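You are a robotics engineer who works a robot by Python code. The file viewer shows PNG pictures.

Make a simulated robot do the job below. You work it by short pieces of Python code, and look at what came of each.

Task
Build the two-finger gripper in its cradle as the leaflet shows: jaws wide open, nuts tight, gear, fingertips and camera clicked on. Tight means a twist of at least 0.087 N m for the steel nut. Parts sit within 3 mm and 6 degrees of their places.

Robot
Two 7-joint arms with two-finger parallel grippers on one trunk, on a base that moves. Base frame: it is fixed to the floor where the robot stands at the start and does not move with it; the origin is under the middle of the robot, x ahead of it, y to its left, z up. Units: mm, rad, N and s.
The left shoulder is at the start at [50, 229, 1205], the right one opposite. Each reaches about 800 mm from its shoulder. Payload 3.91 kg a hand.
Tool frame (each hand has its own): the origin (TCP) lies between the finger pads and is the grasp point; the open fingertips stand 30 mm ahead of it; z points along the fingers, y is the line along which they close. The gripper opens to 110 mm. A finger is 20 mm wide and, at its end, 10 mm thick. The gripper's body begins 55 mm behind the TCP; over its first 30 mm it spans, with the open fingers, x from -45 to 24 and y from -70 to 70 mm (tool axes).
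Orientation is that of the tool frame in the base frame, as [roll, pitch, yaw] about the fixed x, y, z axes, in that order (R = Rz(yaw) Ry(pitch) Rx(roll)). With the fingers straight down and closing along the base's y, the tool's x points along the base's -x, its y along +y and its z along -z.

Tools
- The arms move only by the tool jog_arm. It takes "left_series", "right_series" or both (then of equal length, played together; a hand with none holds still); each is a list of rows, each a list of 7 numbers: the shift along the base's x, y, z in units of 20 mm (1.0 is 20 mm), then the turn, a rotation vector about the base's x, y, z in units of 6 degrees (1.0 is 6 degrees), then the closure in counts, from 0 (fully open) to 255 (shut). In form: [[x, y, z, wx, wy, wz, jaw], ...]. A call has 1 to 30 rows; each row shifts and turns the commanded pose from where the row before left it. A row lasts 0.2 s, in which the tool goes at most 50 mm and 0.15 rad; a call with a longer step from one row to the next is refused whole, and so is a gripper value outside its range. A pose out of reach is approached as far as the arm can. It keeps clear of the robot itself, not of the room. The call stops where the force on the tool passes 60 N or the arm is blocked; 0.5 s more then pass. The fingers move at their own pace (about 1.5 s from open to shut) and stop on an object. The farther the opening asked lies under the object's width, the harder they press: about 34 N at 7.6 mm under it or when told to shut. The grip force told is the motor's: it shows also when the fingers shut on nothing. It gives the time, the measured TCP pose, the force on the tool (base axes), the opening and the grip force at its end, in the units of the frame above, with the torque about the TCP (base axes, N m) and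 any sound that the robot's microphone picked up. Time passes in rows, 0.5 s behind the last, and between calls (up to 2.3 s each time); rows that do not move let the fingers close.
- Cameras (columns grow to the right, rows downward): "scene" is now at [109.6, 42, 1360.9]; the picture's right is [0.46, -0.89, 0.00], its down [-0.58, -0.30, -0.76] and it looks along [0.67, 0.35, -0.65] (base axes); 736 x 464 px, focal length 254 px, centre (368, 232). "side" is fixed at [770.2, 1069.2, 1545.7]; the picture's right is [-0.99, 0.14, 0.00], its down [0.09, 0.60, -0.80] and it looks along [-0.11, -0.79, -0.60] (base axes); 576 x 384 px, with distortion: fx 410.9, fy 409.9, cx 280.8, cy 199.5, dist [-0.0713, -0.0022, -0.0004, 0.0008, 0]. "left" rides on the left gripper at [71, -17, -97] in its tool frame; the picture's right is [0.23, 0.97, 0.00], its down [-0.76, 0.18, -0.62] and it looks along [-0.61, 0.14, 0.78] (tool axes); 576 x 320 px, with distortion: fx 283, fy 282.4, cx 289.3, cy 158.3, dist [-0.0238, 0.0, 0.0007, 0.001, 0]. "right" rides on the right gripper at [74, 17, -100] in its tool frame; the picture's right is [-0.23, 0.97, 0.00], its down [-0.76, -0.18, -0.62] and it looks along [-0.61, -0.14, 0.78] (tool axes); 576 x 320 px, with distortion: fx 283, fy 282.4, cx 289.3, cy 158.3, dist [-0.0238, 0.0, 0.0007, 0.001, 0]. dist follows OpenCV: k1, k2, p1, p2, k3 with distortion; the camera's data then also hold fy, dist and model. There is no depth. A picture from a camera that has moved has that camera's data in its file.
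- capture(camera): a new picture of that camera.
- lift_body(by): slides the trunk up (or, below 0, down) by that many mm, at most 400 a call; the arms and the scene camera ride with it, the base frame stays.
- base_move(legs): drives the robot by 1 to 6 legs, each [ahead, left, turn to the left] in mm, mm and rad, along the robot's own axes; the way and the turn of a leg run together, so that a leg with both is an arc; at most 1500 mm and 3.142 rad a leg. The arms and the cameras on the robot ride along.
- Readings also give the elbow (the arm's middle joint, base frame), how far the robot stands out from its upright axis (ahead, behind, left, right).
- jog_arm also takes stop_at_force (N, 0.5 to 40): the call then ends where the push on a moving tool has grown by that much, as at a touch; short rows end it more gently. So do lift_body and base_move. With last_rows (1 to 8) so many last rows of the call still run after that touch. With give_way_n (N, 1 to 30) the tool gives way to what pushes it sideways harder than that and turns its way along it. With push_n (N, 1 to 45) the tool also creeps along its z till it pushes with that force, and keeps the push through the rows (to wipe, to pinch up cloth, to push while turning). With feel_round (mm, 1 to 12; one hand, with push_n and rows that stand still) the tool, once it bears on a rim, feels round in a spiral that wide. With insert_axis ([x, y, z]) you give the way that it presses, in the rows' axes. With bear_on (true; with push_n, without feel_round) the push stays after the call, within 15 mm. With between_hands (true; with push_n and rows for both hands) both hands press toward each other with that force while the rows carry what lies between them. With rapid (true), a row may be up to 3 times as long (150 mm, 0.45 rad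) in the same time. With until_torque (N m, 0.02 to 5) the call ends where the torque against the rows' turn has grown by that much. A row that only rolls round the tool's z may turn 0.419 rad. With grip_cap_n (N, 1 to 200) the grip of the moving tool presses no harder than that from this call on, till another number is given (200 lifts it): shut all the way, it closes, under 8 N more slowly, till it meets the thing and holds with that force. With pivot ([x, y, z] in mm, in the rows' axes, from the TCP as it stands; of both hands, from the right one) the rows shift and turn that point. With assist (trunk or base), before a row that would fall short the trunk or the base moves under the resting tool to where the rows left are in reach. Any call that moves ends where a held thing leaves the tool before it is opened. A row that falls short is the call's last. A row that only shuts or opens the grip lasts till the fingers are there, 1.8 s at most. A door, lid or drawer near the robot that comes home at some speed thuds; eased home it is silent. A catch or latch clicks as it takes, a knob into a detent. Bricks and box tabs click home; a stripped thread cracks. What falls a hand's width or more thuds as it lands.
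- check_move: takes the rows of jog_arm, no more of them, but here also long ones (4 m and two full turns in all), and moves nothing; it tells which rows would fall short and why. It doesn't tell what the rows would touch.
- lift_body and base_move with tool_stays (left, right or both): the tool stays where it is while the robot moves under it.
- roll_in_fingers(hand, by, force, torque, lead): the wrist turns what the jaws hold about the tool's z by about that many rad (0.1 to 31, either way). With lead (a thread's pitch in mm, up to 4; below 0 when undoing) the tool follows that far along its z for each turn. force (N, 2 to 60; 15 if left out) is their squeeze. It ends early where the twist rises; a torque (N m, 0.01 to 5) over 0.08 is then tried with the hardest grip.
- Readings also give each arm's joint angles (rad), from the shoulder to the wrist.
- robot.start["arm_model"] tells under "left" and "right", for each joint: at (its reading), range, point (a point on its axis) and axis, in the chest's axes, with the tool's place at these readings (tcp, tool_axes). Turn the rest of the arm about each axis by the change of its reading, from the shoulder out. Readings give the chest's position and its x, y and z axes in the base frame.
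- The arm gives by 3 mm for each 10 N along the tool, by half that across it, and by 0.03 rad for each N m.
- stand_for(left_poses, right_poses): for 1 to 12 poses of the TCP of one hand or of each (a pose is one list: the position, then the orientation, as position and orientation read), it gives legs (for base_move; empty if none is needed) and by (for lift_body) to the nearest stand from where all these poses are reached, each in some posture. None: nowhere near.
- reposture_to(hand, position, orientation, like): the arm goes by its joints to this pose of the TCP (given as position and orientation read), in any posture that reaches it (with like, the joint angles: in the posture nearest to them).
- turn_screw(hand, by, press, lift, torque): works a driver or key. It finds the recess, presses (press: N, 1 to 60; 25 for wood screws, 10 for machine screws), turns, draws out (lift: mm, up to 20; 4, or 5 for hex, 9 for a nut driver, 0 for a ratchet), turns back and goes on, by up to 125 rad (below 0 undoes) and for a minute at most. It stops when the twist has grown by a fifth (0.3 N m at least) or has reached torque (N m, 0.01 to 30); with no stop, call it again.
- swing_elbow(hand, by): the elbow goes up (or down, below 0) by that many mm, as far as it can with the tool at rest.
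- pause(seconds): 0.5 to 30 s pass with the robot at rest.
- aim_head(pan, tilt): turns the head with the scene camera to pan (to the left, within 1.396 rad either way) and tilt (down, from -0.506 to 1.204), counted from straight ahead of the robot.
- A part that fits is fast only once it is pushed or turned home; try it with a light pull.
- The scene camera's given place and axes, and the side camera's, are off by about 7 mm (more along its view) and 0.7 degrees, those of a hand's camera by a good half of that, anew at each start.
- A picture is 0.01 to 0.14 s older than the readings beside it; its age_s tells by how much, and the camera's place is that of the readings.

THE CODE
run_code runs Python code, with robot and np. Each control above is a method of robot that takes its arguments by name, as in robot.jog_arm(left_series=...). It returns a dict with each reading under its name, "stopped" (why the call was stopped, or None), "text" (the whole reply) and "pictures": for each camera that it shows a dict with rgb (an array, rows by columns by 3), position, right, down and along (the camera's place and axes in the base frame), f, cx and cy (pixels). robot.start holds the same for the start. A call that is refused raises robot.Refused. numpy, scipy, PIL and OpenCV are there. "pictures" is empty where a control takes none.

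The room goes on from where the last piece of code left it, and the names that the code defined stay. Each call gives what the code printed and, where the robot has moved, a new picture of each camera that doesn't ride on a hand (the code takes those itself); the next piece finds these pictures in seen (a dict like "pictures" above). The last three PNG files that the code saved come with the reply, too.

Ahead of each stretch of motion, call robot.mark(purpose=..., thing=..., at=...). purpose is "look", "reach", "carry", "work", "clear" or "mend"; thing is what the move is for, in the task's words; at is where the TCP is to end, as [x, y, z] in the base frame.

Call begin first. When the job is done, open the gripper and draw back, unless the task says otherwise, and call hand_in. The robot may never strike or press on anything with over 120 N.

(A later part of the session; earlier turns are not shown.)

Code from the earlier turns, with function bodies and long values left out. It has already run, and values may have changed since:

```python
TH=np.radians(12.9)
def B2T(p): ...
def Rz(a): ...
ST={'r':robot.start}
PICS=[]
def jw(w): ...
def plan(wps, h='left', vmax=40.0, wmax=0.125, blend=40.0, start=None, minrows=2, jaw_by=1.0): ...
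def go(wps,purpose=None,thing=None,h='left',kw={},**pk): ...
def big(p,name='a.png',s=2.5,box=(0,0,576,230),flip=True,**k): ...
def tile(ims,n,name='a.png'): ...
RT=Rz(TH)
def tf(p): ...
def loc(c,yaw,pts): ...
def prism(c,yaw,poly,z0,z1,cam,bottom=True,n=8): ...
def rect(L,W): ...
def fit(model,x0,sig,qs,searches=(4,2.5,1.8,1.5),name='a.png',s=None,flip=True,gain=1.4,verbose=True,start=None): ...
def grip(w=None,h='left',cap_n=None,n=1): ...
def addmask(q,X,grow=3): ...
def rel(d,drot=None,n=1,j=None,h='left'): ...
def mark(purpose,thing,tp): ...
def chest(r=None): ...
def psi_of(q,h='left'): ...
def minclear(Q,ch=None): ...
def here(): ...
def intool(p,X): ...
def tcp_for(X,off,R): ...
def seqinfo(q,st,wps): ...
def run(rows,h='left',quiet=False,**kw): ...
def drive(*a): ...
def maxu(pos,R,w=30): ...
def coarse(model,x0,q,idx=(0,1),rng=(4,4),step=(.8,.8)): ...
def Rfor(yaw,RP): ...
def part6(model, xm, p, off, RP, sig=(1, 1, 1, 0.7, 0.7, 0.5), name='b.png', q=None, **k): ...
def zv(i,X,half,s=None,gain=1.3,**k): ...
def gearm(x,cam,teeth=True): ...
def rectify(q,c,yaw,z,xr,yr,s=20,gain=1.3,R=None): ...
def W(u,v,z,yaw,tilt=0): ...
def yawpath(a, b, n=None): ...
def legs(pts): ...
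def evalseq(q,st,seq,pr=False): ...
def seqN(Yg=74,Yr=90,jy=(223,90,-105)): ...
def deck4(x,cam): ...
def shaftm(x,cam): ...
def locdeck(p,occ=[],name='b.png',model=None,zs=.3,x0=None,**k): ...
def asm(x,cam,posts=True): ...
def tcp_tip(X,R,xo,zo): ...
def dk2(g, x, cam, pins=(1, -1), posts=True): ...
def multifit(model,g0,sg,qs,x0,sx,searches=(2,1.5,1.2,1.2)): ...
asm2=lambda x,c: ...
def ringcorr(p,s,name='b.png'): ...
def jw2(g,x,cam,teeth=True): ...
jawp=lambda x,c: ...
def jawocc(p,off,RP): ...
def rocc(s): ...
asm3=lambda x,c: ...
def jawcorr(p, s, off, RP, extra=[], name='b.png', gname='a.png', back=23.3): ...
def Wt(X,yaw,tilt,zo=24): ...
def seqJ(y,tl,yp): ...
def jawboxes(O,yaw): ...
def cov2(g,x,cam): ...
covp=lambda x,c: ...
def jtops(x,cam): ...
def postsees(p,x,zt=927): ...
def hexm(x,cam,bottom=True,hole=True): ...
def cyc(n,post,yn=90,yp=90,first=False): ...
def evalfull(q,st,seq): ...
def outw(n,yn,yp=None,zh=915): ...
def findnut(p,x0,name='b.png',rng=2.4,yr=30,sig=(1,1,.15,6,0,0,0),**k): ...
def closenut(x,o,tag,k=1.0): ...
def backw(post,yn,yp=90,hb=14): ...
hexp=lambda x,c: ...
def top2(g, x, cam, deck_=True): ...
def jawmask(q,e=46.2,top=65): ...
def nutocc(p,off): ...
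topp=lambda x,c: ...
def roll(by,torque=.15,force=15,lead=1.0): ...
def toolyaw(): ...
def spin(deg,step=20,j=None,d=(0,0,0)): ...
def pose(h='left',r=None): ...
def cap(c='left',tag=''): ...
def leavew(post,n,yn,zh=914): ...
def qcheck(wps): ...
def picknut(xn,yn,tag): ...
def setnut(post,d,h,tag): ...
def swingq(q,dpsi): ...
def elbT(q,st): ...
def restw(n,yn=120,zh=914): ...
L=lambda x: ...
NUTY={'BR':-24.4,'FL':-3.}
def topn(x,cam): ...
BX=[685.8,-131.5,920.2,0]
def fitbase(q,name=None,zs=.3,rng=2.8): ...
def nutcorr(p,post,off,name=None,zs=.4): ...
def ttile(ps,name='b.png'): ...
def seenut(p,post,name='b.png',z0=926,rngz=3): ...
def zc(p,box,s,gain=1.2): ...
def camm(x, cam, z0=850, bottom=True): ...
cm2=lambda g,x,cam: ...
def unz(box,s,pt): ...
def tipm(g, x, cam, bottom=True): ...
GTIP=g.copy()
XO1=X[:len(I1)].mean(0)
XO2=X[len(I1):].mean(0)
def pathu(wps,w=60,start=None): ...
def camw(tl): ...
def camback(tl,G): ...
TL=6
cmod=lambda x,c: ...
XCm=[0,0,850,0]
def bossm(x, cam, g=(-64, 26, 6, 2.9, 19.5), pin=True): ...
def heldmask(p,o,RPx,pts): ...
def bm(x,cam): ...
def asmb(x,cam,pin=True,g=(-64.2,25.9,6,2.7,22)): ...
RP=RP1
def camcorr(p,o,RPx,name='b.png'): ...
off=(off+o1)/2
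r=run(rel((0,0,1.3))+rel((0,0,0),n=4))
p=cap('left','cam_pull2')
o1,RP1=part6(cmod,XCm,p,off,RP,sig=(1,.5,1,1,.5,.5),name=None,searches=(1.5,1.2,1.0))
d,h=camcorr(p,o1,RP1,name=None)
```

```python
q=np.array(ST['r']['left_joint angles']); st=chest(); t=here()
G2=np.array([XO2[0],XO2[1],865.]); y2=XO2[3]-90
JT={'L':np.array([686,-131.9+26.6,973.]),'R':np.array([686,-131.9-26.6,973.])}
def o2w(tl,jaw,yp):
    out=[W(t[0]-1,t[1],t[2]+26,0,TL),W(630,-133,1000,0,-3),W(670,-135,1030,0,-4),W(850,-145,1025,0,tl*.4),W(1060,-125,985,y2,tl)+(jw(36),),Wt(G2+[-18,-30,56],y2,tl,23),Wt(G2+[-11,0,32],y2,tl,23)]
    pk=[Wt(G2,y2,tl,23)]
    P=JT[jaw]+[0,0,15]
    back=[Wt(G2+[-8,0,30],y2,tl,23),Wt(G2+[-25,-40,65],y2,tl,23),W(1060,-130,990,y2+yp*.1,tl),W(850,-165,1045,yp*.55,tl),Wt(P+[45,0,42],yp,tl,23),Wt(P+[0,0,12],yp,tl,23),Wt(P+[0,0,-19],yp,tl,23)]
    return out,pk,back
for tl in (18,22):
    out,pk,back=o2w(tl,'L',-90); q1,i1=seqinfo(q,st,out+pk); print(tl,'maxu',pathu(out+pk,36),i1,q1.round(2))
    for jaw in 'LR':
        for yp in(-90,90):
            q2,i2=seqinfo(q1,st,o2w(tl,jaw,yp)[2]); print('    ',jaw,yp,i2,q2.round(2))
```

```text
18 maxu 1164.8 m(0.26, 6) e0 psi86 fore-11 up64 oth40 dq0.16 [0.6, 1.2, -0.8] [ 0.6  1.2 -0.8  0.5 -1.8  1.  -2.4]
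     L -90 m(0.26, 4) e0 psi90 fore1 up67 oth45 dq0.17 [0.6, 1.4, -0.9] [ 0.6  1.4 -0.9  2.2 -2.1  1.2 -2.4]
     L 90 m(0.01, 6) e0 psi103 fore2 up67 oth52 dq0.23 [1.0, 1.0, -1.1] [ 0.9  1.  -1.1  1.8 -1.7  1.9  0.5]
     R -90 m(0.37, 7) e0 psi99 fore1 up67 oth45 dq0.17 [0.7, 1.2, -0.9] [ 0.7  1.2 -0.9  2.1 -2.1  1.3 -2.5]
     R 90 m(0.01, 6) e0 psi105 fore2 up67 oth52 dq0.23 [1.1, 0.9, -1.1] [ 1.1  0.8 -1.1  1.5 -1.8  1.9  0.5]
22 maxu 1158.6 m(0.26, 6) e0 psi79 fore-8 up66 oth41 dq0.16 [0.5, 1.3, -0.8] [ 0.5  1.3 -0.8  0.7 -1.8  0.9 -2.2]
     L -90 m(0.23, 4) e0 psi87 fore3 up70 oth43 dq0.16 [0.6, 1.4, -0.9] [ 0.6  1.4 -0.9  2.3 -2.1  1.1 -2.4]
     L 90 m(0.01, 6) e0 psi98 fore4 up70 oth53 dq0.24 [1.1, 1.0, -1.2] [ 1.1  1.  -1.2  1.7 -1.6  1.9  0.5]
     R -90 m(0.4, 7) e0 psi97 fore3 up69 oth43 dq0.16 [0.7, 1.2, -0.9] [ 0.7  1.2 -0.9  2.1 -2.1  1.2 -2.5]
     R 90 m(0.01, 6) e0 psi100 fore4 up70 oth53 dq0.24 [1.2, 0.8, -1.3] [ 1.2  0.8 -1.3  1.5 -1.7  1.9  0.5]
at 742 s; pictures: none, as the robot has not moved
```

```python
stc=chest(); cT=B2T(stc[0]); hd=np.degrees(np.arctan2(*(RT.T@stc[1])[[1,0],0])); print(cT,hd, ST['r']['robot x, y, heading'])
up=[W(t[0]-1,t[1],t[2]+26,0,TL),W(628,-140,1000,0,-2),W(640,-150,1025,0,-4)]
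qu,inf=seqinfo(q,stc,up); print(inf,qu.round(2))
def o2w(tl,jaw,yp,dv):
    out=[W(850,-150+dv*.4,1020,0,tl*.4),W(1060,-125,985,y2,tl)+(jw(36),),Wt(G2+[-18,-30,56],y2,tl,23),Wt(G2+[-11,0,32],y2,tl,23)]
    pk=[Wt(G2,y2,tl,23)]
    P=JT[jaw]+[0,0,15]
    back=[Wt(G2+[-8,0,30],y2,tl,23),Wt(G2+[-25,-40,65],y2,tl,23),W(1060,-130,990,y2+yp*.1,tl),W(850,-175,1045,yp*.55,tl),Wt(P+[45,0,42],yp,tl,23),Wt(P+[0,0,12],yp,tl,23),Wt(P+[0,0,-19],yp,tl,23)]
    return out,pk,back
for dv in (0,-80,-120):
    st2=(stc[0]+RT@[0,dv,0],stc[1])
    for dp in (0,-12,-24,-36):
        qs=swingq(qu,dp); out,pk,back=o2w(21,'R',-90,dv); q1,i1=seqinfo(qs,st2,out+pk); q2,i2=seqinfo(q1,st2,back)
        print(dv,dp,elbT(qs,st2).round(0),i1,'|',i2)
```

```text
[ 309.7  222.2 1266.6] -80.51020408033266 [249.3, 285.5, -1.177]
m(0.22, 6) e0 psi114 fore79 up74 oth167 dq0.14 [0.8, 0.9, -0.8] [ 0.8  0.9 -0.8  1.9 -1.9  1.8 -0.9]
0 0 [ 807.   99. 1144.] m(0.22, 6) e0 psi80 fore-8 up65 oth41 dq0.14 [0.5, 1.3, -0.8] | m(0.39, 7) e0 psi97 fore3 up69 oth50 dq0.16 [0.7, 1.2, -0.9]
0 -12 [ 823.   97. 1191.] m(0.39, 6) e0 psi67 fore3 up72 oth41 dq0.14 [0.7, 1.3, -1.2] | m(0.41, 4) e0 psi90 fore14 up78 oth50 dq0.16 [1.0, 1.3, -1.3]
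0 -24 [ 830.   92. 1240.] m(0.53, 6) e0 psi54 fore12 up80 oth41 dq0.14 [1.0, 1.3, -1.7] | m(0.41, 4) e0 psi84 fore22 up87 oth50 dq0.16 [1.4, 1.3, -1.7]
0 -36 [ 827.   84. 1290.] m(0.46, 3) e0 psi42 fore19 up89 oth41 dq0.14 [1.2, 1.3, -2.1] | m(0.41, 4) e0 psi76 fore28 up97 oth50 dq0.16 [1.7, 1.3, -2.1]
-80 0 [ 807.   19. 1144.] m(0.22, 6) e0 psi51 fore22 up70 oth57 dq0.13 [0.3, 1.5, -1.1] | m(0.16, 4) e0 psi83 fore32 up101 oth50 dq0.14 [0.5, 1.5, -0.8]
-80 -12 [ 823.   17. 1191.] m(0.39, 6) e0 psi47 fore25 up85 oth57 dq0.12 [0.6, 1.5, -1.5] | m(0.16, 4) e0 psi82 fore33 up107 oth50 dq0.14 [0.9, 1.5, -1.3]
-80 -24 [ 830.   12. 1240.] m(0.54, 6) e0 psi42 fore28 up102 oth57 dq0.14 [1.0, 1.5, -1.9] | m(0.16, 4) e0 psi80 fore34 up109 oth50 dq0.17 [1.3, 1.5, -1.7]
-80 -36 [ 827.    4. 1290.] m(0.17, 3) e0 psi37 fore31 up107 oth57 dq0.21 [1.4, 1.5, -2.4] | m(0.16, 4) e0 psi79 fore36 up112 oth50 dq0.25 [1.7, 1.5, -2.2]
-120 0 [ 807.  -21. 1144.] m(0.22, 6) e0 psi39 fore31 up69 oth62 dq0.14 [0.3, 1.6, -1.3] | m(0.05, 4) e0 psi72 fore39 up123 oth50 dq0.17 [0.4, 1.7, -0.9]
-120 -12 [ 823.  -23. 1191.] m(0.39, 6) e0 psi38 fore31 up85 oth62 dq0.14 [0.7, 1.6, -1.6] | m(0.05, 4) e0 psi75 fore38 up121 oth50 dq0.15 [0.8, 1.7, -1.3]
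-120 -24 [ 830.  -28. 1240.] m(0.48, 3) e0 psi38 fore31 up111 oth62 dq0.17 [1.1, 1.6, -2.1] | m(0.05, 4) e0 psi78 fore37 up118 oth50 dq0.20 [1.3, 1.7, -1.7]
-120 -36 [ 827.  -36. 1290.] m(0.01, 3) e0 psi37 fore32 up112 oth62 dq0.23 [1.6, 1.6, -2.6] | m(0.05, 4) e0 psi81 fore34 up114 oth50 dq0.25 [1.7, 1.7, -2.1]
at 742 s; pictures: none, as the robot has not moved
```

```python
def o2back(tl,yp=-90,jaw='R'):
    P=JT[jaw]+[0,0,15]
    return [Wt(G2+[-8,0,30],y2,tl,23),Wt(G2+[-25,-40,65],y2,tl,23),W(1060,-130,990,y2+yp*.1,tl),W(850,-195,1020,yp*.6,tl),Wt(P+[40,-26,14],yp,tl,23),Wt(P+[0,0,13],yp,tl,23)]
for dv in (-100,-115,-130):
    st2=(stc[0]+RT@[0,dv,0],stc[1])
    for tl in (18,21):
        out,pk,_=o2w(tl,'R',-90,dv); q1,i1=seqinfo(qu,st2,out+pk); q2,i2=seqinfo(q1,st2,o2back(tl)); q3,i3=seqinfo(q2,st2,[Wt(JT['R']+[0,0,-4],-90,tl,23),Wt(JT['R']+[0,-8,22],-90,tl,23)])
        print(dv,tl,i1,'|',i2,q2.round(2),'|',i3[:14])
```

```text
-100 18 m(0.22, 6) e0 psi47 fore28 up69 oth60 dq0.14 [0.3, 1.5, -1.1] | m(0.1, 4) e0 psi82 fore38 up108 oth66 dq0.13 [0.5, 1.6, -0.8] [ 0.5  1.6 -0.8  2.4 -2.   1.1 -2.4] | m(0.12, 4) e0 
-100 21 m(0.22, 6) e0 psi44 fore27 up69 oth60 dq0.13 [0.3, 1.5, -1.2] | m(0.08, 4) e0 psi79 fore36 up115 oth64 dq0.12 [0.5, 1.7, -0.8] [ 0.5  1.7 -0.8  2.4 -2.   1.  -2.4] | m(0.09, 4) e0 
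-115 18 m(0.22, 6) e0 psi42 fore32 up69 oth62 dq0.14 [0.3, 1.5, -1.2] | m(0.06, 4) e0 psi77 fore41 up115 oth66 dq0.13 [0.5, 1.7, -0.8] [ 0.5  1.7 -0.8  2.5 -2.   1.1 -2.4] | m(0.08, 4) e0 
-115 21 m(0.22, 6) e0 psi40 fore30 up69 oth62 dq0.14 [0.3, 1.6, -1.2] | m(0.04, 4) e0 psi74 fore38 up121 oth64 dq0.12 [0.5, 1.7, -0.8] [ 0.5  1.7 -0.8  2.5 -2.1  1.  -2.3] | m(0.05, 4) e0 
-130 18 m(0.22, 6) e0 psi37 fore34 up69 oth64 dq0.15 [0.3, 1.5, -1.3] | m(0.02, 4) e0 psi73 fore44 up120 oth66 dq0.14 [0.5, 1.8, -0.8] [ 0.5  1.8 -0.8  2.5 -2.   1.  -2.4] | m(0.04, 4) e0 
-130 21 m(0.22, 6) e0 psi36 fore32 up69 oth64 dq0.14 [0.3, 1.6, -1.3] | m(0.0, 4) e2 psi69 fore40 up126 oth64 dq0.14 [0.4, 1.8, -0.8] [ 0.4  1.8 -0.8  2.5 -2.1  0.9 -2.3] | m(0.02, 4) e0 
at 742 s; pictures: none, as the robot has not moved
```

```python
dv=-115; st2=(stc[0]+RT@[0,dv,0],stc[1]); tl=18.5
out,pk,_=o2w(tl,'R',-90,dv); q1,i1=seqinfo(qu,st2,out+pk); print(i1)
for jaw,yp in (('R',90),('L',90),('R',-90)):
    P=JT[jaw]+[0,0,15]
    b=o2back(tl,yp,jaw)
    if jaw=='L': b[-3]=W(850,-150,1025,yp*.6,tl); b[-2]=Wt(P+[40,0,16],yp,tl,23)
    q2,i2=seqinfo(q1,st2,b); q3,i3=seqinfo(q2,st2,[Wt(JT[jaw]+[0,0,-4],yp,tl,23),Wt(JT[jaw]+[0,0,22],yp,tl,23)]); print(jaw,yp,i2,q2.round(2),i3[:14])
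```

```text
m(0.22, 6) e0 psi42 fore31 up69 oth62 dq0.14 [0.3, 1.5, -1.2]
R 90 m(0.01, 6) e0 psi106 fore41 up67 oth66 dq0.20 [0.7, 1.1, -0.8] [ 0.7  1.1 -0.8  2.  -1.7  2.   0.6] m(0.03, 6) e0 
L 90 m(0.14, 6) e0 psi98 fore41 up73 oth44 dq0.22 [0.6, 1.3, -0.7] [ 0.6  1.3 -0.7  2.2 -1.6  1.9  0.7] m(0.15, 6) e0 
R -90 m(0.06, 4) e0 psi77 fore41 up116 oth66 dq0.13 [0.5, 1.7, -0.8] [ 0.5  1.7 -0.8  2.5 -2.   1.  -2.4] m(0.06, 4) e0
at 742 s; pictures: none, as the robot has not moved
```

```python
def o2backL(tl):
    P=JT['L']+[0,0,15]
    return [Wt(G2+[-8,0,30],y2,tl,23),Wt(G2+[-25,-40,65],y2,tl,23),W(1060,-130,990,y2+9,tl),W(850,-150,1020,54,tl),Wt(P+[40,0,15],90,tl,23),Wt(P+[0,0,13],90,tl,23)]
q2,i2=seqinfo(q1,st2,o2backL(tl)+[Wt(JT['L']+[0,0,-4],90,tl,23)]); print(i2)
G1=np.array([XO1[0],XO1[1],865.]); y1=XO1[3]+90
for t1 in (0,5,10,15):
    a=[Wt(JT['L']+[0,0,24],90,tl,23),W(690,-40,1005,100,(tl+t1)/2),Wt(G1+[0,-20,55],y1,t1,23),Wt(G1+[0,0,32],y1,t1,23),Wt(G1,y1,t1,23)]
    q3,i3=seqinfo(q2,st2,a)
    P=JT['R']+[0,0,15]
    b=[Wt(G1+[0,0,35],y1,t1,23),W(725,0,990,115,t1),W(735,-100,1018,100,t1),Wt(P+[25,5,15],90,t1,23),Wt(P+[0,0,13],90,t1,23),Wt(JT['R']+[0,0,-4],90,t1,23)]
    q4,i4=seqinfo(q3,st2,b); print(t1,i3,q3.round(2),'\n    ',i4,q4.round(2))
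```

```text
m(0.17, 6) e0 psi97 fore41 up69 oth44 dq0.21 [0.5, 1.3, -0.8]
0 m(0.0, 4) e14 psi13 fore75 up71 oth39 dq0.58 [0.1, 1.9, -1.6] [ 0.1  1.9 -1.6  2.4 -2.9  0.6  1.9] 
     m(0.0, 5) e8 psi23 fore154 up216 oth44 dq1.13 [-0.7, 2.6, -0.1] [-0.7  2.6 -0.1  2.2 -1.3  0.4  0.6]
5 m(0.0, 4) e5 psi17 fore75 up71 oth33 dq0.28 [0.1, 1.9, -1.4] [ 0.1  1.9 -1.4  2.4 -2.6  0.5  1.6] 
     m(0.01, 4) e0 psi39 fore143 up218 oth40 dq0.26 [-0.7, 2.3, 0.1] [-0.7  2.3  0.1  2.2 -1.3  0.7  0.6]
10 m(0.03, 4) e0 psi25 fore75 up71 oth28 dq0.24 [0.3, 1.9, -1.5] [ 0.3  1.9 -1.5  2.4 -2.2  0.6  1.3] 
     m(0.05, 4) e0 psi106 fore65 up61 oth34 dq0.24 [0.5, 1.2, -0.6] [ 0.5  1.1 -0.6  2.1 -1.8  1.8  0.6]
15 m(0.07, 4) e0 psi27 fore75 up71 oth22 dq0.22 [0.2, 1.9, -1.4] [ 0.2  1.9 -1.4  2.3 -2.   0.6  1.1] 
     m(0.06, 6) e0 psi107 fore65 up62 oth28 dq0.24 [0.5, 1.1, -0.7] [ 0.5  1.1 -0.7  2.  -1.8  1.9  0.6]
at 742 s; pictures: none, as the robot has not moved
```

```python
q2b,_=seqinfo(q2,st2,[Wt(JT['L']+[0,0,26],90,tl,23)])
for dvb in (0,40):
  st3=(stc[0]+RT@[0,dvb,0],stc[1])
  for t1 in (0,5,10):
    a=[Wt(G1+[-6,-25,62],y1-6,t1,23),Wt(G1+[0,0,32],y1,t1,23),Wt(G1,y1,t1,23)]
    q3,i3=seqinfo(q2b,st3,a)
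    P=JT['R']+[0,0,15]
    b=[Wt(G1+[0,0,35],y1,t1,23),W(725,0,990,115,t1),W(735,-100,1018,100,t1),Wt(P+[25,5,15],90,t1,23),Wt(P+[0,0,13],90,t1,23),Wt(JT['R']+[0,0,-4],90,t1,23)]
    q4,i4=seqinfo(q3,st3,b); print(dvb,t1,i3,q3.round(2),'\n    ',i4,q4.round(2))
```

```text
0 0 m(0.08, 4) e0 psi52 fore82 up77 oth39 dq0.16 [0.2, 1.7, -1.1] [ 0.2  1.7 -1.1  2.3 -2.3  0.8  1.5] 
     m(0.12, 4) e0 psi113 fore69 up67 oth44 dq0.17 [0.7, 1.0, -0.8] [ 0.8  0.9 -0.8  1.8 -2.   1.8  0.5]
0 5 m(0.14, 4) e0 psi54 fore82 up77 oth33 dq0.17 [0.2, 1.7, -1.1] [ 0.2  1.7 -1.1  2.3 -2.1  0.9  1.3] 
     m(0.12, 6) e0 psi114 fore69 up67 oth40 dq0.18 [0.8, 0.9, -0.8] [ 0.8  0.9 -0.8  1.8 -2.   1.8  0.5]
0 10 m(0.19, 6) e0 psi57 fore82 up76 oth28 dq0.16 [0.2, 1.7, -1.0] [ 0.2  1.7 -1.   2.2 -1.9  0.9  1.2] 
     m(0.05, 6) e0 psi115 fore69 up67 oth34 dq0.18 [0.8, 0.9, -0.8] [ 0.8  0.9 -0.8  1.7 -1.9  1.9  0.5]
40 0 m(0.16, 4) e0 psi64 fore81 up75 oth39 dq0.13 [0.2, 1.6, -1.0] [ 0.2  1.6 -1.   2.3 -2.1  1.   1.4] 
     m(0.2, 4) e0 psi115 fore69 up66 oth44 dq0.15 [0.8, 0.8, -0.8] [ 0.8  0.8 -0.8  1.7 -2.   1.8  0.4]
40 5 m(0.19, 6) e0 psi66 fore81 up75 oth33 dq0.15 [0.2, 1.6, -0.9] [ 0.2  1.6 -0.9  2.2 -2.   1.   1.3] 
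     m(0.12, 6) e0 psi116 fore69 up67 oth40 dq0.16 [0.9, 0.8, -0.8] [ 0.9  0.8 -0.8  1.6 -2.   1.8  0.4]
40 10 m(0.18, 6) e0 psi68 fore80 up75 oth28 dq0.14 [0.2, 1.5, -0.9] [ 0.2  1.5 -0.9  2.1 -1.9  1.1  1.1] 
     m(0.05, 6) e0 psi117 fore68 up66 oth34 dq0.17 [0.9, 0.8, -0.9] [ 0.9  0.8 -0.9  1.5 -2.   1.9  0.4]
at 742 s; pictures: none, as the robot has not moved
```

```python
mark('clear','camera',[640,-150,1025])
r=run(rel((0,0,-1.0),j=jw(56))+rel((0,0,0),j=jw(56)))
p=cap('left','cam_rel'); t=here()
up=[W(t[0]-1,t[1],t[2]+26,0,TL),W(628,-140,1000,0,-2),W(640,-150,1025,0,-4)]
go(up,vmax=30,blend=10)
p=cap('left','after_cam'); big(p,'b.png',s=2.6,box=(60,0,520,230))
x,y,a=ST['r']['robot x, y, heading']; bT=B2T([x,y,0]); print(bT,np.degrees(a-TH))
```

```text
t=742.3 stop=None T=[ 633.3 -132.2  919.8] F=[-0.5, 0.7, 1.4] M=[0.02, 0.01, 0.04] w=56.1 g=0.1 q=[0.684, 0.881, -0.981, 1.913, -2.19, 1.665, -0.88] elbT=[ 791.9  111.1 1110.5] chest=[252.3, 285.7, 1266.6]
  >> left joints allow a turn about the tool's z of: [2.269, -4.189]
  >> stops so far: 1
   read-cmd [1.67, -0.73, -5.59]
t=743.9 stop=None T=[ 641.6 -150.8 1026. ] F=[-0.9, -0.5, -0.4] M=[0.01, -0.03, 0.01] w=56.1 g=0.0 q=[0.836, 0.934, -0.808, 1.92, -1.862, 1.787, -0.951] elbT=[ 807.    97.7 1146.1] chest=[252.2, 285.8, 1266.6]
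  >> left joints allow a turn about the tool's z of: [2.094, -4.014]
  >> stops so far: 1
   read-cmd [2.98, -1.03, -3.73]
   err [1.64, -0.75, 1.0] [0.11, -0.08, -0.44]
[306.7 222.6   0. ] -80.3371324868979
at 744 s; pictures: scene, side, b.png
```

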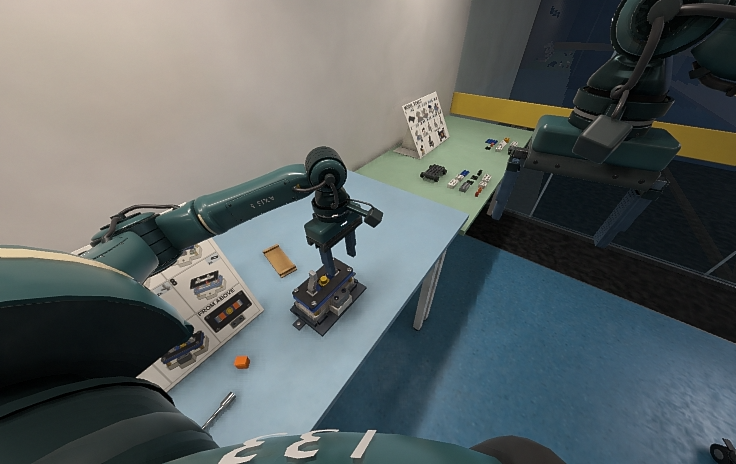

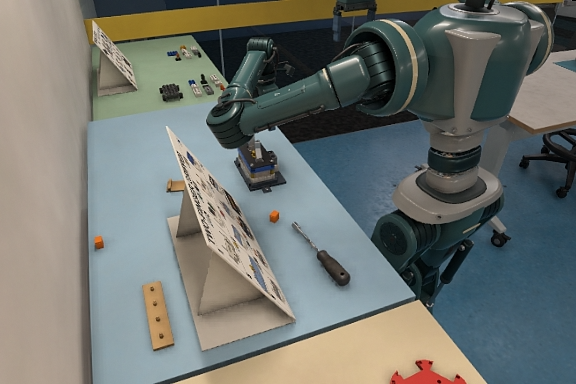

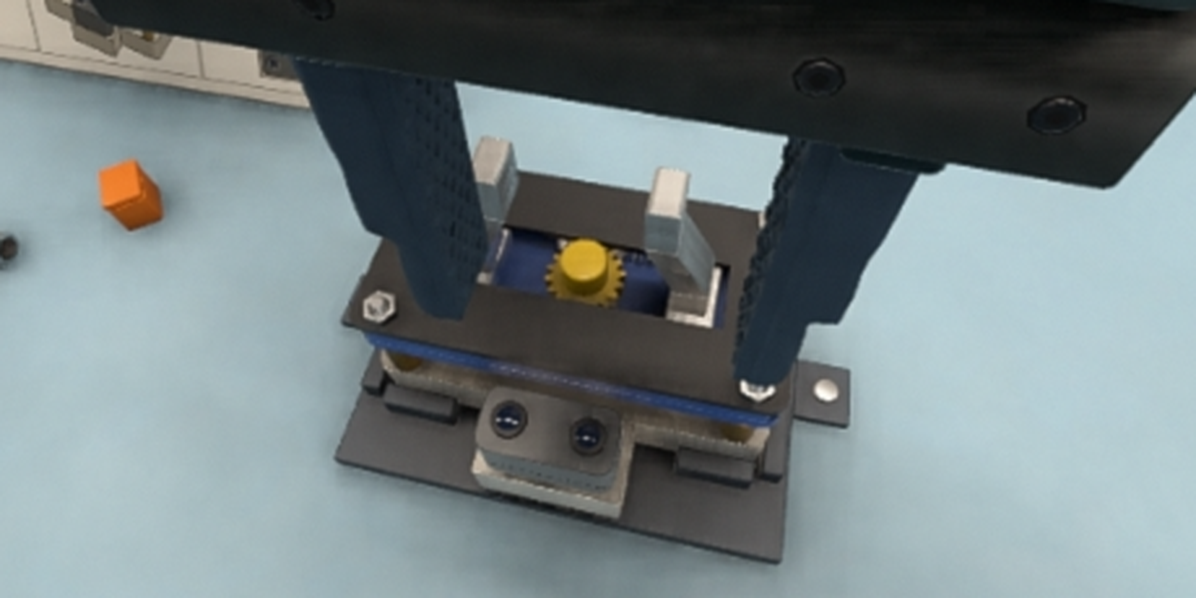

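```python
drive(306.7,107.5,-80.3,'reach','fingertip')
tl=18.5; G2=np.array([XO2[0]-2,XO2[1],865.])
out=[W(850,-200,1020,0,tl*.4),W(1060,-125,985,y2,tl)+(jw(36),),Wt(G2+[-18,-30,56],y2,tl,23),Wt(G2+[-11,0,32],y2,tl,23)]
q1=qcheck(out+[Wt(G2,y2,tl,23)]); print(pathu(out+[Wt(G2,y2,tl,23)],36))
print(seqinfo(q1,chest(),o2backL(tl))[1])
print(robot.check_move(left_series=plan(out+[Wt(G2,y2,tl,23)],vmax=36,blend=14))['text'][:300])
```

```text
base T [305.3 109.9] -80.34 None
t=745.6 stop=None T=[ 639.9 -266.1 1025.5] F=[-0.8, 0.6, -0.4] M=[-0.02, 0.01, -0.01] w=56.1 g=0.1 q=[0.838, 0.934, -0.81, 1.922, -1.864, 1.789, -0.948] elbT=[ 803.2  -15.2 1146.6] chest=[275.9, 174.1, 1267.4]
  >> stops so far: 1
m(0.23, 6) e0 psi42 fore30 up72 oth63 dq0.14 [0.3, 1.5, -1.2] [ 0.3  1.5 -1.2  0.8 -1.2  0.7 -2.5]
1162.0
m(0.14, 6) e0 psi98 fore40 up76 oth45 dq0.22 [0.6, 1.3, -0.7]
every row is in reach
at 746 s; pictures: scene, side
```

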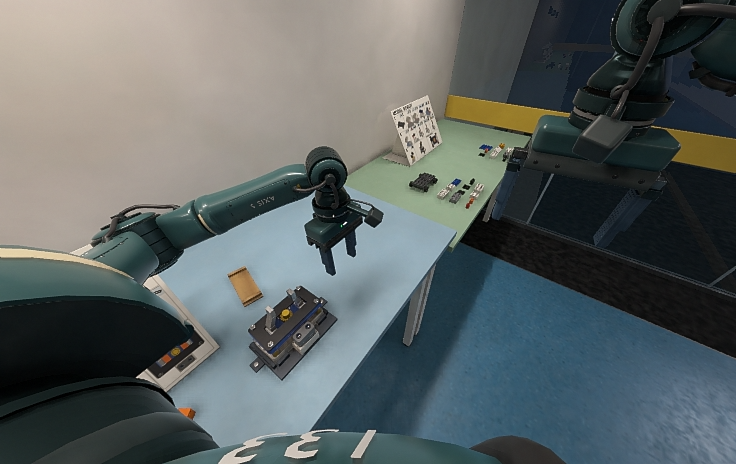

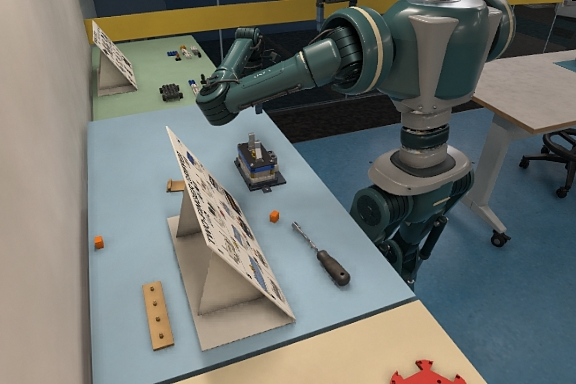

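```python
go(out,'reach','fingertip',vmax=36,blend=14)
q=np.array(ST['r']['left_joint angles']); print(round(psi_of(q)),minclear([q]))
tmod=lambda x,c:tipm(GTIP,x,c)
p=cap('left','o2_hover'); qq=tf(p); x=coarse(tmod,XO2,qq,rng=(4,4),step=(.8,.8)); x=fit(tmod,x,[1.5,1.5,.5,2],[qq],searches=(2,1.5,1.2),name='b.png'); print(intool(p,(x[0],x[1],865)))
tg=Wt([x[0]-2,x[1],865],x[3]-90,tl,23); qcheck([tg]); print(maxu(*tg,32))
big(p,'c.png',s=2.2)
```

```text
t=750.0 stop=None T=[1125.9   33.8  919. ] F=[-0.1, 0.0, 0.6] M=[0.01, 0.0, -0.04] w=36.0 g=0.0 q=[0.291, 1.662, -1.213, 1.021, -1.178, 0.63, -2.372] elbT=[ 847.2  141.5 1275.4] chest=[277.2, 173.4, 1268.0]
  >> left joints allow a turn about the tool's z of: [0.524, -5.411]
  >> stops so far: 1
   read-cmd [0.65, -0.85, 0.19]
   err [0.65, -0.85, 0.19] [-0.12, -0.1, 0.01]
39 {'fore': 53, 'upper': 139, 'wrist': 98, 'body': 183, 'cam': 107, 'tips': 275}
fit [1145.52, 34.57, 850.34, 89.99] 
  sd [0.6, 0.14, 0.64, 1.04] med px 0.2
[-1.8 -0.4 57.8]
m(0.51, 7) e0 psi41 fore31 up105 oth107 dq0.08 [0.3, 1.5, -1.2] [ 0.3  1.5 -1.2  0.8 -1.1  0.6 -2.5]
1161.5
at 750 s; pictures: scene, side, b.png, c.png
```

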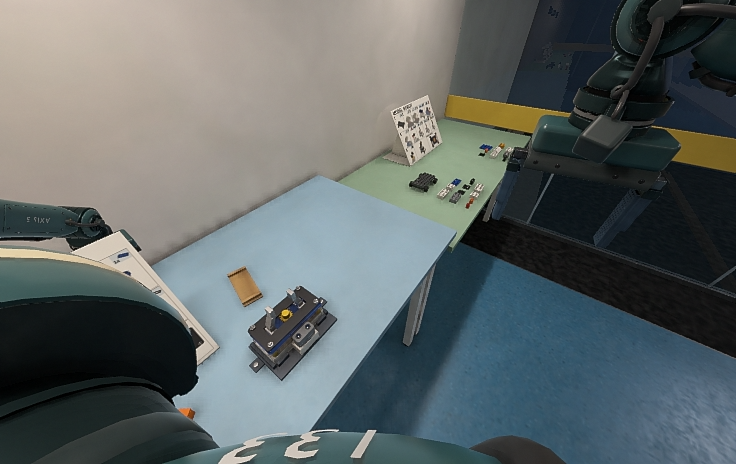

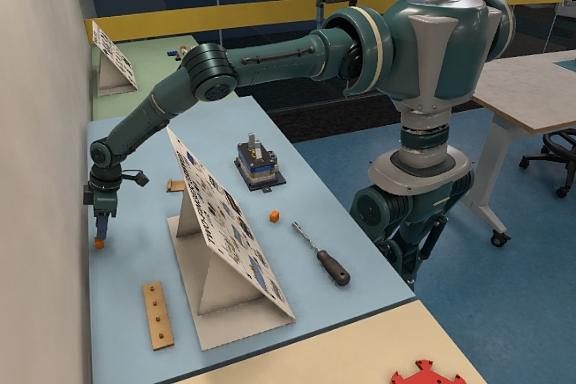

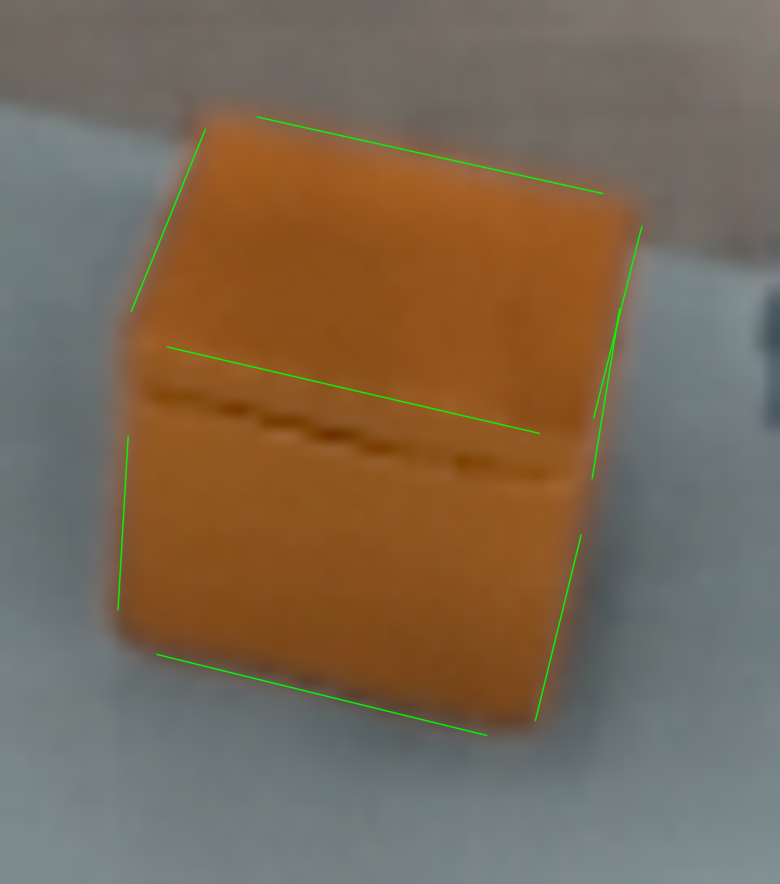

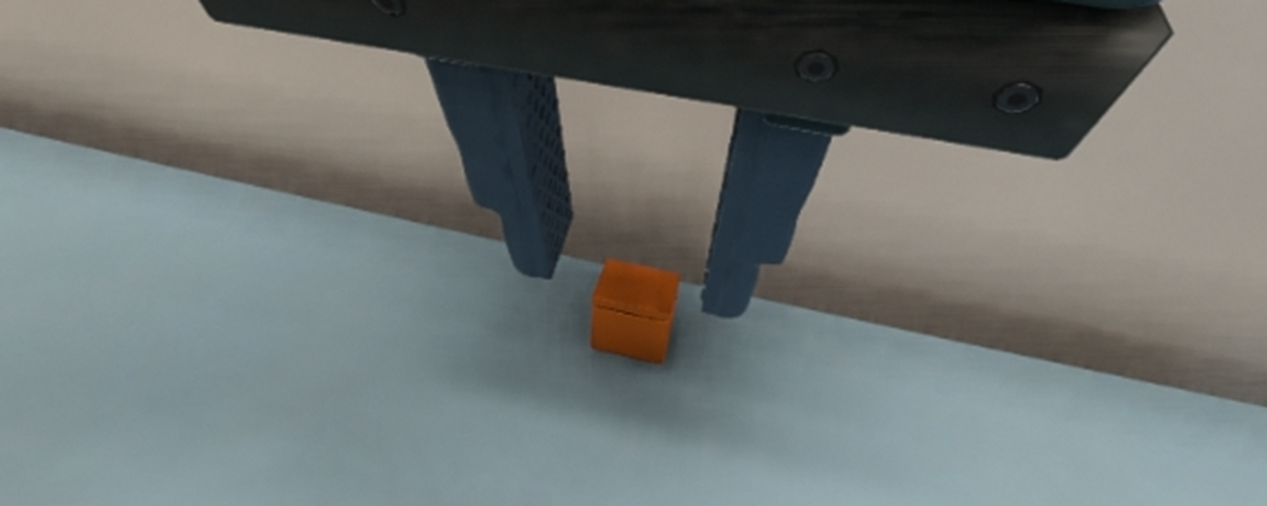

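```python
yy=(x[3]+2*XO2[3])/3; tg=Wt([x[0]-.5,x[1],865],yy-90,tl,23)
go([tg+(jw(31),)],'reach','fingertip',vmax=13,kw=dict(stop_at_force=6))
q=np.array(ST['r']['left_joint angles']); print(round(psi_of(q)),minclear([q]))
p=cap('left','o2_pre'); qq=tf(p); x[3]=yy; x[2]=850; x=fit(tmod,coarse(tmod,x,qq,rng=(2.4,2.4),step=(.6,.6)),[1.5,1.5,.8,1],[qq],searches=(2,1.5,1.2),name=None); o=intool(p,(x[0],x[1],x[2]+15)); print(o)
d=RT.T@pose()[1]@np.array([0,o[1]*.8,0])
if np.abs(d).max()>.7: run(rel(d,j=jw(27)),quiet=True)
grip()
p=cap('left','o2_held'); qq=tf(p); x=fit(tmod,coarse(tmod,x,qq,rng=(1.8,1.8),step=(.6,.6)),[1.5,1.5,.8,1],[qq],searches=(2,1.5,1.2),name='b.png')
off=intool(p,x[:3]); RP=p['tool'][1].T@RT@Rz(np.radians(x[3])); print('bottom centre in tool',off)
```

```text
t=751.9 stop=None T=[1136.9   35.3  887.3] F=[0.7, -0.3, -0.7] M=[0.04, 0.01, -0.01] w=32.3 g=0.1 q=[0.3, 1.529, -1.199, 0.838, -1.148, 0.646, -2.482] elbT=[ 845.6  131.4 1240. ] chest=[277.2, 173.3, 1268.0]
  >> left joints allow a turn about the tool's z of: [0.524, -5.411]
  >> stops so far: 1
   read-cmd [-0.7, 0.81, 0.88]
   err [-0.86, 0.81, 0.49] [-0.02, -0.07, -0.02]
42 {'fore': 31, 'upper': 104, 'wrist': 116, 'body': 210, 'cam': 133, 'tips': 301}
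fit [1144.91, 35.98, 850.68, 90.6] 
  sd [0.84, 0.18, 0.82, 0.85] med px 0.3
[-1.1  0.3 23.1]
t=752.4 stop=None T=[1136.9   35.3  887.2] F=[0.3, 0.0, 0.2] M=[-0.02, -0.02, 0.0] w=22.3 g=34.0 q=[0.3, 1.529, -1.199, 0.838, -1.148, 0.646, -2.482] elbT=[ 845.6  131.4 1240. ] chest=[277.2, 173.3, 1268.0]
  >> left joints allow a turn about the tool's z of: [0.524, -5.411]
  >> stops so far: 1
   read-cmd [-0.7, 0.81, 0.78]
fit [1145.47, 35.56, 850.27, 90.57] 
  sd [0.92, 0.74, 0.91, 0.88] med px 0.27
bottom centre in tool [ 3.2 -0.1 37.8]
at 752 s; pictures: scene, side, b.png
```

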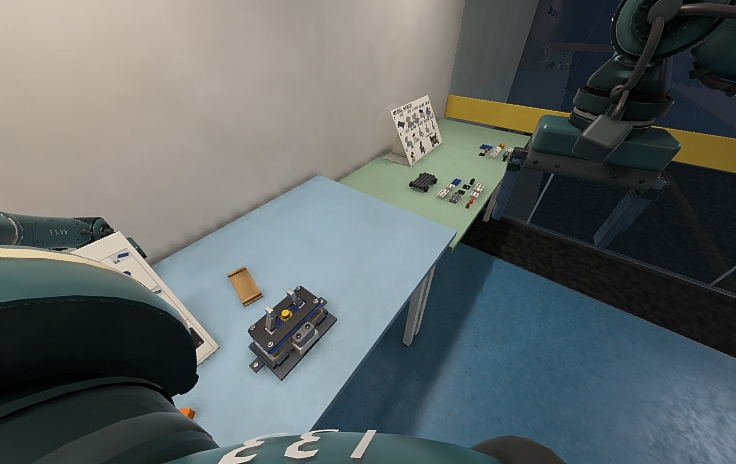

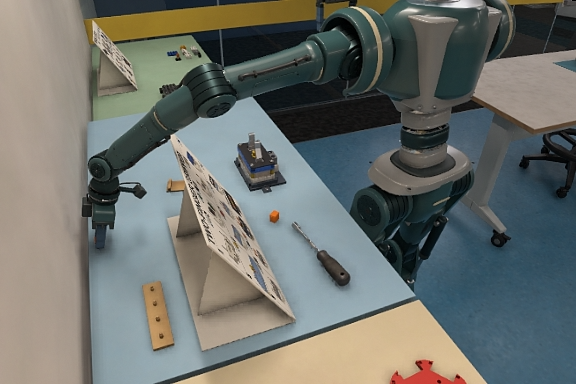

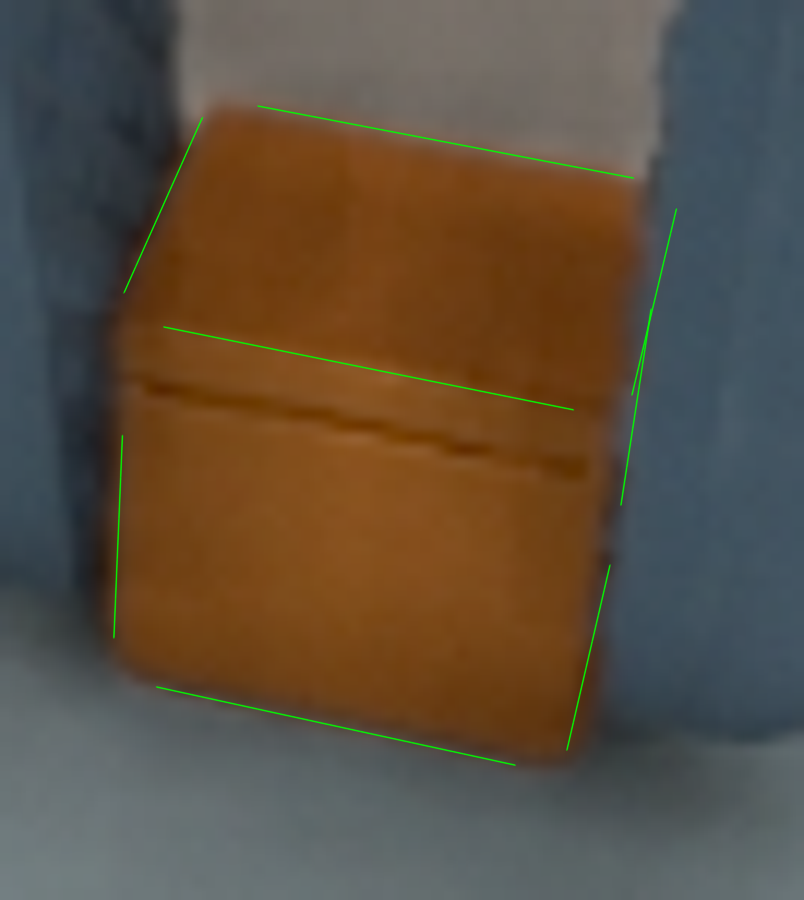

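```python
bt={pp.get('tag'):pp for pp in PICS}
def jtop(c,zt,yaw,cam,L=16,Wd=10,hgt=14):
    return prism(c,yaw,rect(L,Wd),zt-hgt,zt,cam,bottom=False,n=7)
def topj(g,x,cam,which='LR'):
    # g: vL, vR, uL, uR, top over cover, L, W
    out=topn(x,cam)
    for k in which:
        c=loc(x[:2],x[3],[g[2],g[0],0] if k=='L' else [g[3],-g[1],0]); J=jtop(c[:2],x[2]+g[4],x[3],cam,g[5],g[6]); out+=J+J
    return out
tags=['nut3_over','nut3_over2','nut3_on','after_cam','nut3_r1','nut2_over','nut3_back','nut2_r1']
tags=[k for k in tags if k in bt]; QJ=[tf(bt[k]) for k in tags]
for q_ in QJ: addmask(q_,np.array([[0,0,5000.],[1,0,5000],[0,1,5000]])*0+q_['position']+q_['along']*100+np.array([[0,0,0],[.1,0,0],[0,.1,0]]),0)
NUTYall=dict(NUTY)
X0=[fitbase(jawmask(dict(q_,mask=q_['mask'].copy())),None,.8) if k!='after_cam' else coarse(topn,BX,q_,idx=(0,1,2),rng=(3,3,1),step=(.75,.75,1)) for k,q_ in zip(tags,QJ)]
print(np.round(X0,1))
gj,XJ=multifit(topj,[26.6,26.6,0,0,52.8,16,10],[1,1,1,1,2,.6,.6],QJ,X0,[1.,1.,.8,.3],searches=(3,2.2,1.6,1.2,1.2))
print(XJ.round(1))
ims=[zv(q_,(686,-131.9+(26.6 if k!='nut2_over' and k!='nut2_r1' else -26.6),968),40,5,lines=topj(gj,x_,q_['position'])) for k,q_,x_ in zip(tags,QJ,XJ)]; tile(ims,4,'a.png')
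```

```text
[[ 686.4 -132.3  919.3   -0.2]
 [ 685.  -133.8  919.8   -0.5]
 [ 686.  -133.6  919.8   -0.4]
 [ 687.3 -131.5  919.2    0. ]
 [ 685.4 -131.8  920.1   -0.3]
 [ 686.2 -130.9  919.3   -0.4]
 [ 685.6 -132.3  919.5    0.1]
 [ 685.9 -131.6  920.2   -0.1]]
[26.5, 26.08, 1.31, 0.72, 53.82, 16.05, 9.55] 
 sd [0.04, 0.04, 0.05, 0.05, 0.06, 0.04, 0.03]
[[ 686.3 -132.2  919.3   -0.3]
 [ 685.  -133.5  919.6   -0.4]
 [ 685.9 -133.2  919.5   -0.3]
 [ 687.2 -131.6  919.6    0.1]
 [ 685.4 -131.8  920.1   -0.4]
 [ 686.  -131.   919.3   -0.3]
 [ 685.5 -132.5  919.3    0. ]
 [ 685.8 -131.8  919.6    0.1]]
 (342, 75, 422, 155) 5
 (345, 91, 425, 171) 5
 (349, 99, 429, 179) 5
 (291, 121, 371, 201) 5
 (173, 162, 253, 242) 5
 (164, 118, 244, 198) 5
 (333, 154, 413, 234) 5
 (333, 53, 413, 133) 5
at 752 s; pictures: a.png
```

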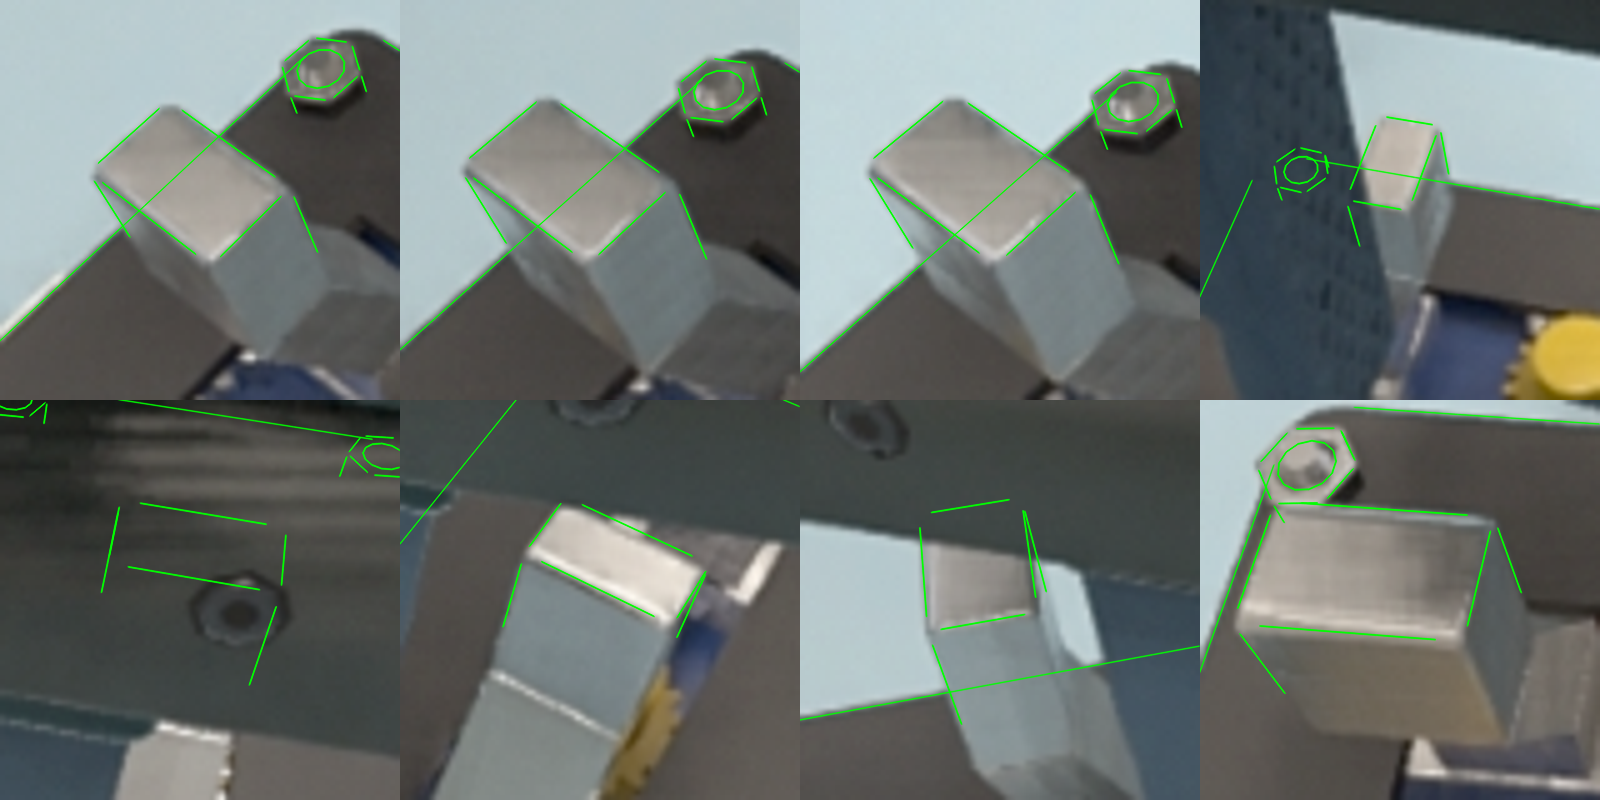

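```python
GJ=gj.copy(); XTm=[0,0,850,0]
JT={'L':np.array([686+GJ[2],-132+GJ[0],973.6]),'R':np.array([686+GJ[3],-132-GJ[1],973.6])}
Rp=Rfor(180,RP); tg=tcp_for(JT['L']+[0,0,15],off,Rp)
t0,R0=pose()
b=[(t0+RT@[-8,0,30],R0),(t0+RT@[-25,-40,65],R0),W(1060,-130,990,y2+9,tl),W(850,-150,1020,54,tl),(tg+RT@[40,0,4],Rp),(tg,Rp)]
q1=qcheck(b); print(B2T(tg),pathu(b,23))
robot.mark(purpose='carry',thing='fingertip',at=[round(float(k),1) for k in tcp_for(JT['L']+[0,0,-19],off,Rp)])
go(b,vmax=36,blend=14)
p=cap('left','o2_over'); o1,RP1=part6(tmod,XTm,p,off,RP,sig=(.6,.6,.6,1,1,.5),name='c.png',searches=(1.5,1.2,1.0)); print(off,o1)
big(p,'b.png',s=3.4,box=(120,0,480,230))
```

```text
m(0.12, 6) e0 psi99 fore41 up74 oth45 dq0.22 [0.6, 1.3, -0.7] [ 0.6  1.3 -0.7  2.2 -1.6  1.9  0.7]
[ 687.2 -114.5 1025.5] 1158.9
t=757.1 stop=None T=[ 687.1 -115.9 1024.9] F=[0.1, 0.6, 0.0] M=[-0.01, 0.02, 0.0] w=22.2 g=34.0 q=[0.588, 1.307, -0.716, 2.194, -1.621, 1.868, 0.644] elbT=[ 846.    80.7 1199.3] chest=[276.8, 172.6, 1268.3]
  >> left joints allow a turn about the tool's z of: [3.665, -2.269]
  >> stops so far: 1
   read-cmd [-1.27, -0.38, 0.14]
   err [-0.19, -1.44, -0.59] [-0.27, 0.03, -0.51]
held part moved [0.06, -0.33, -0.19] [0.16, -0.27, 0.05] -> at [687.3, -107.3, 988.29] tilt/yaw [-0.26, 0.06, 179.62]
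[ 3.2 -0.1 37.8] [ 3.6 -0.2 37.9]
at 757 s; pictures: scene, side, c.png, b.png
```

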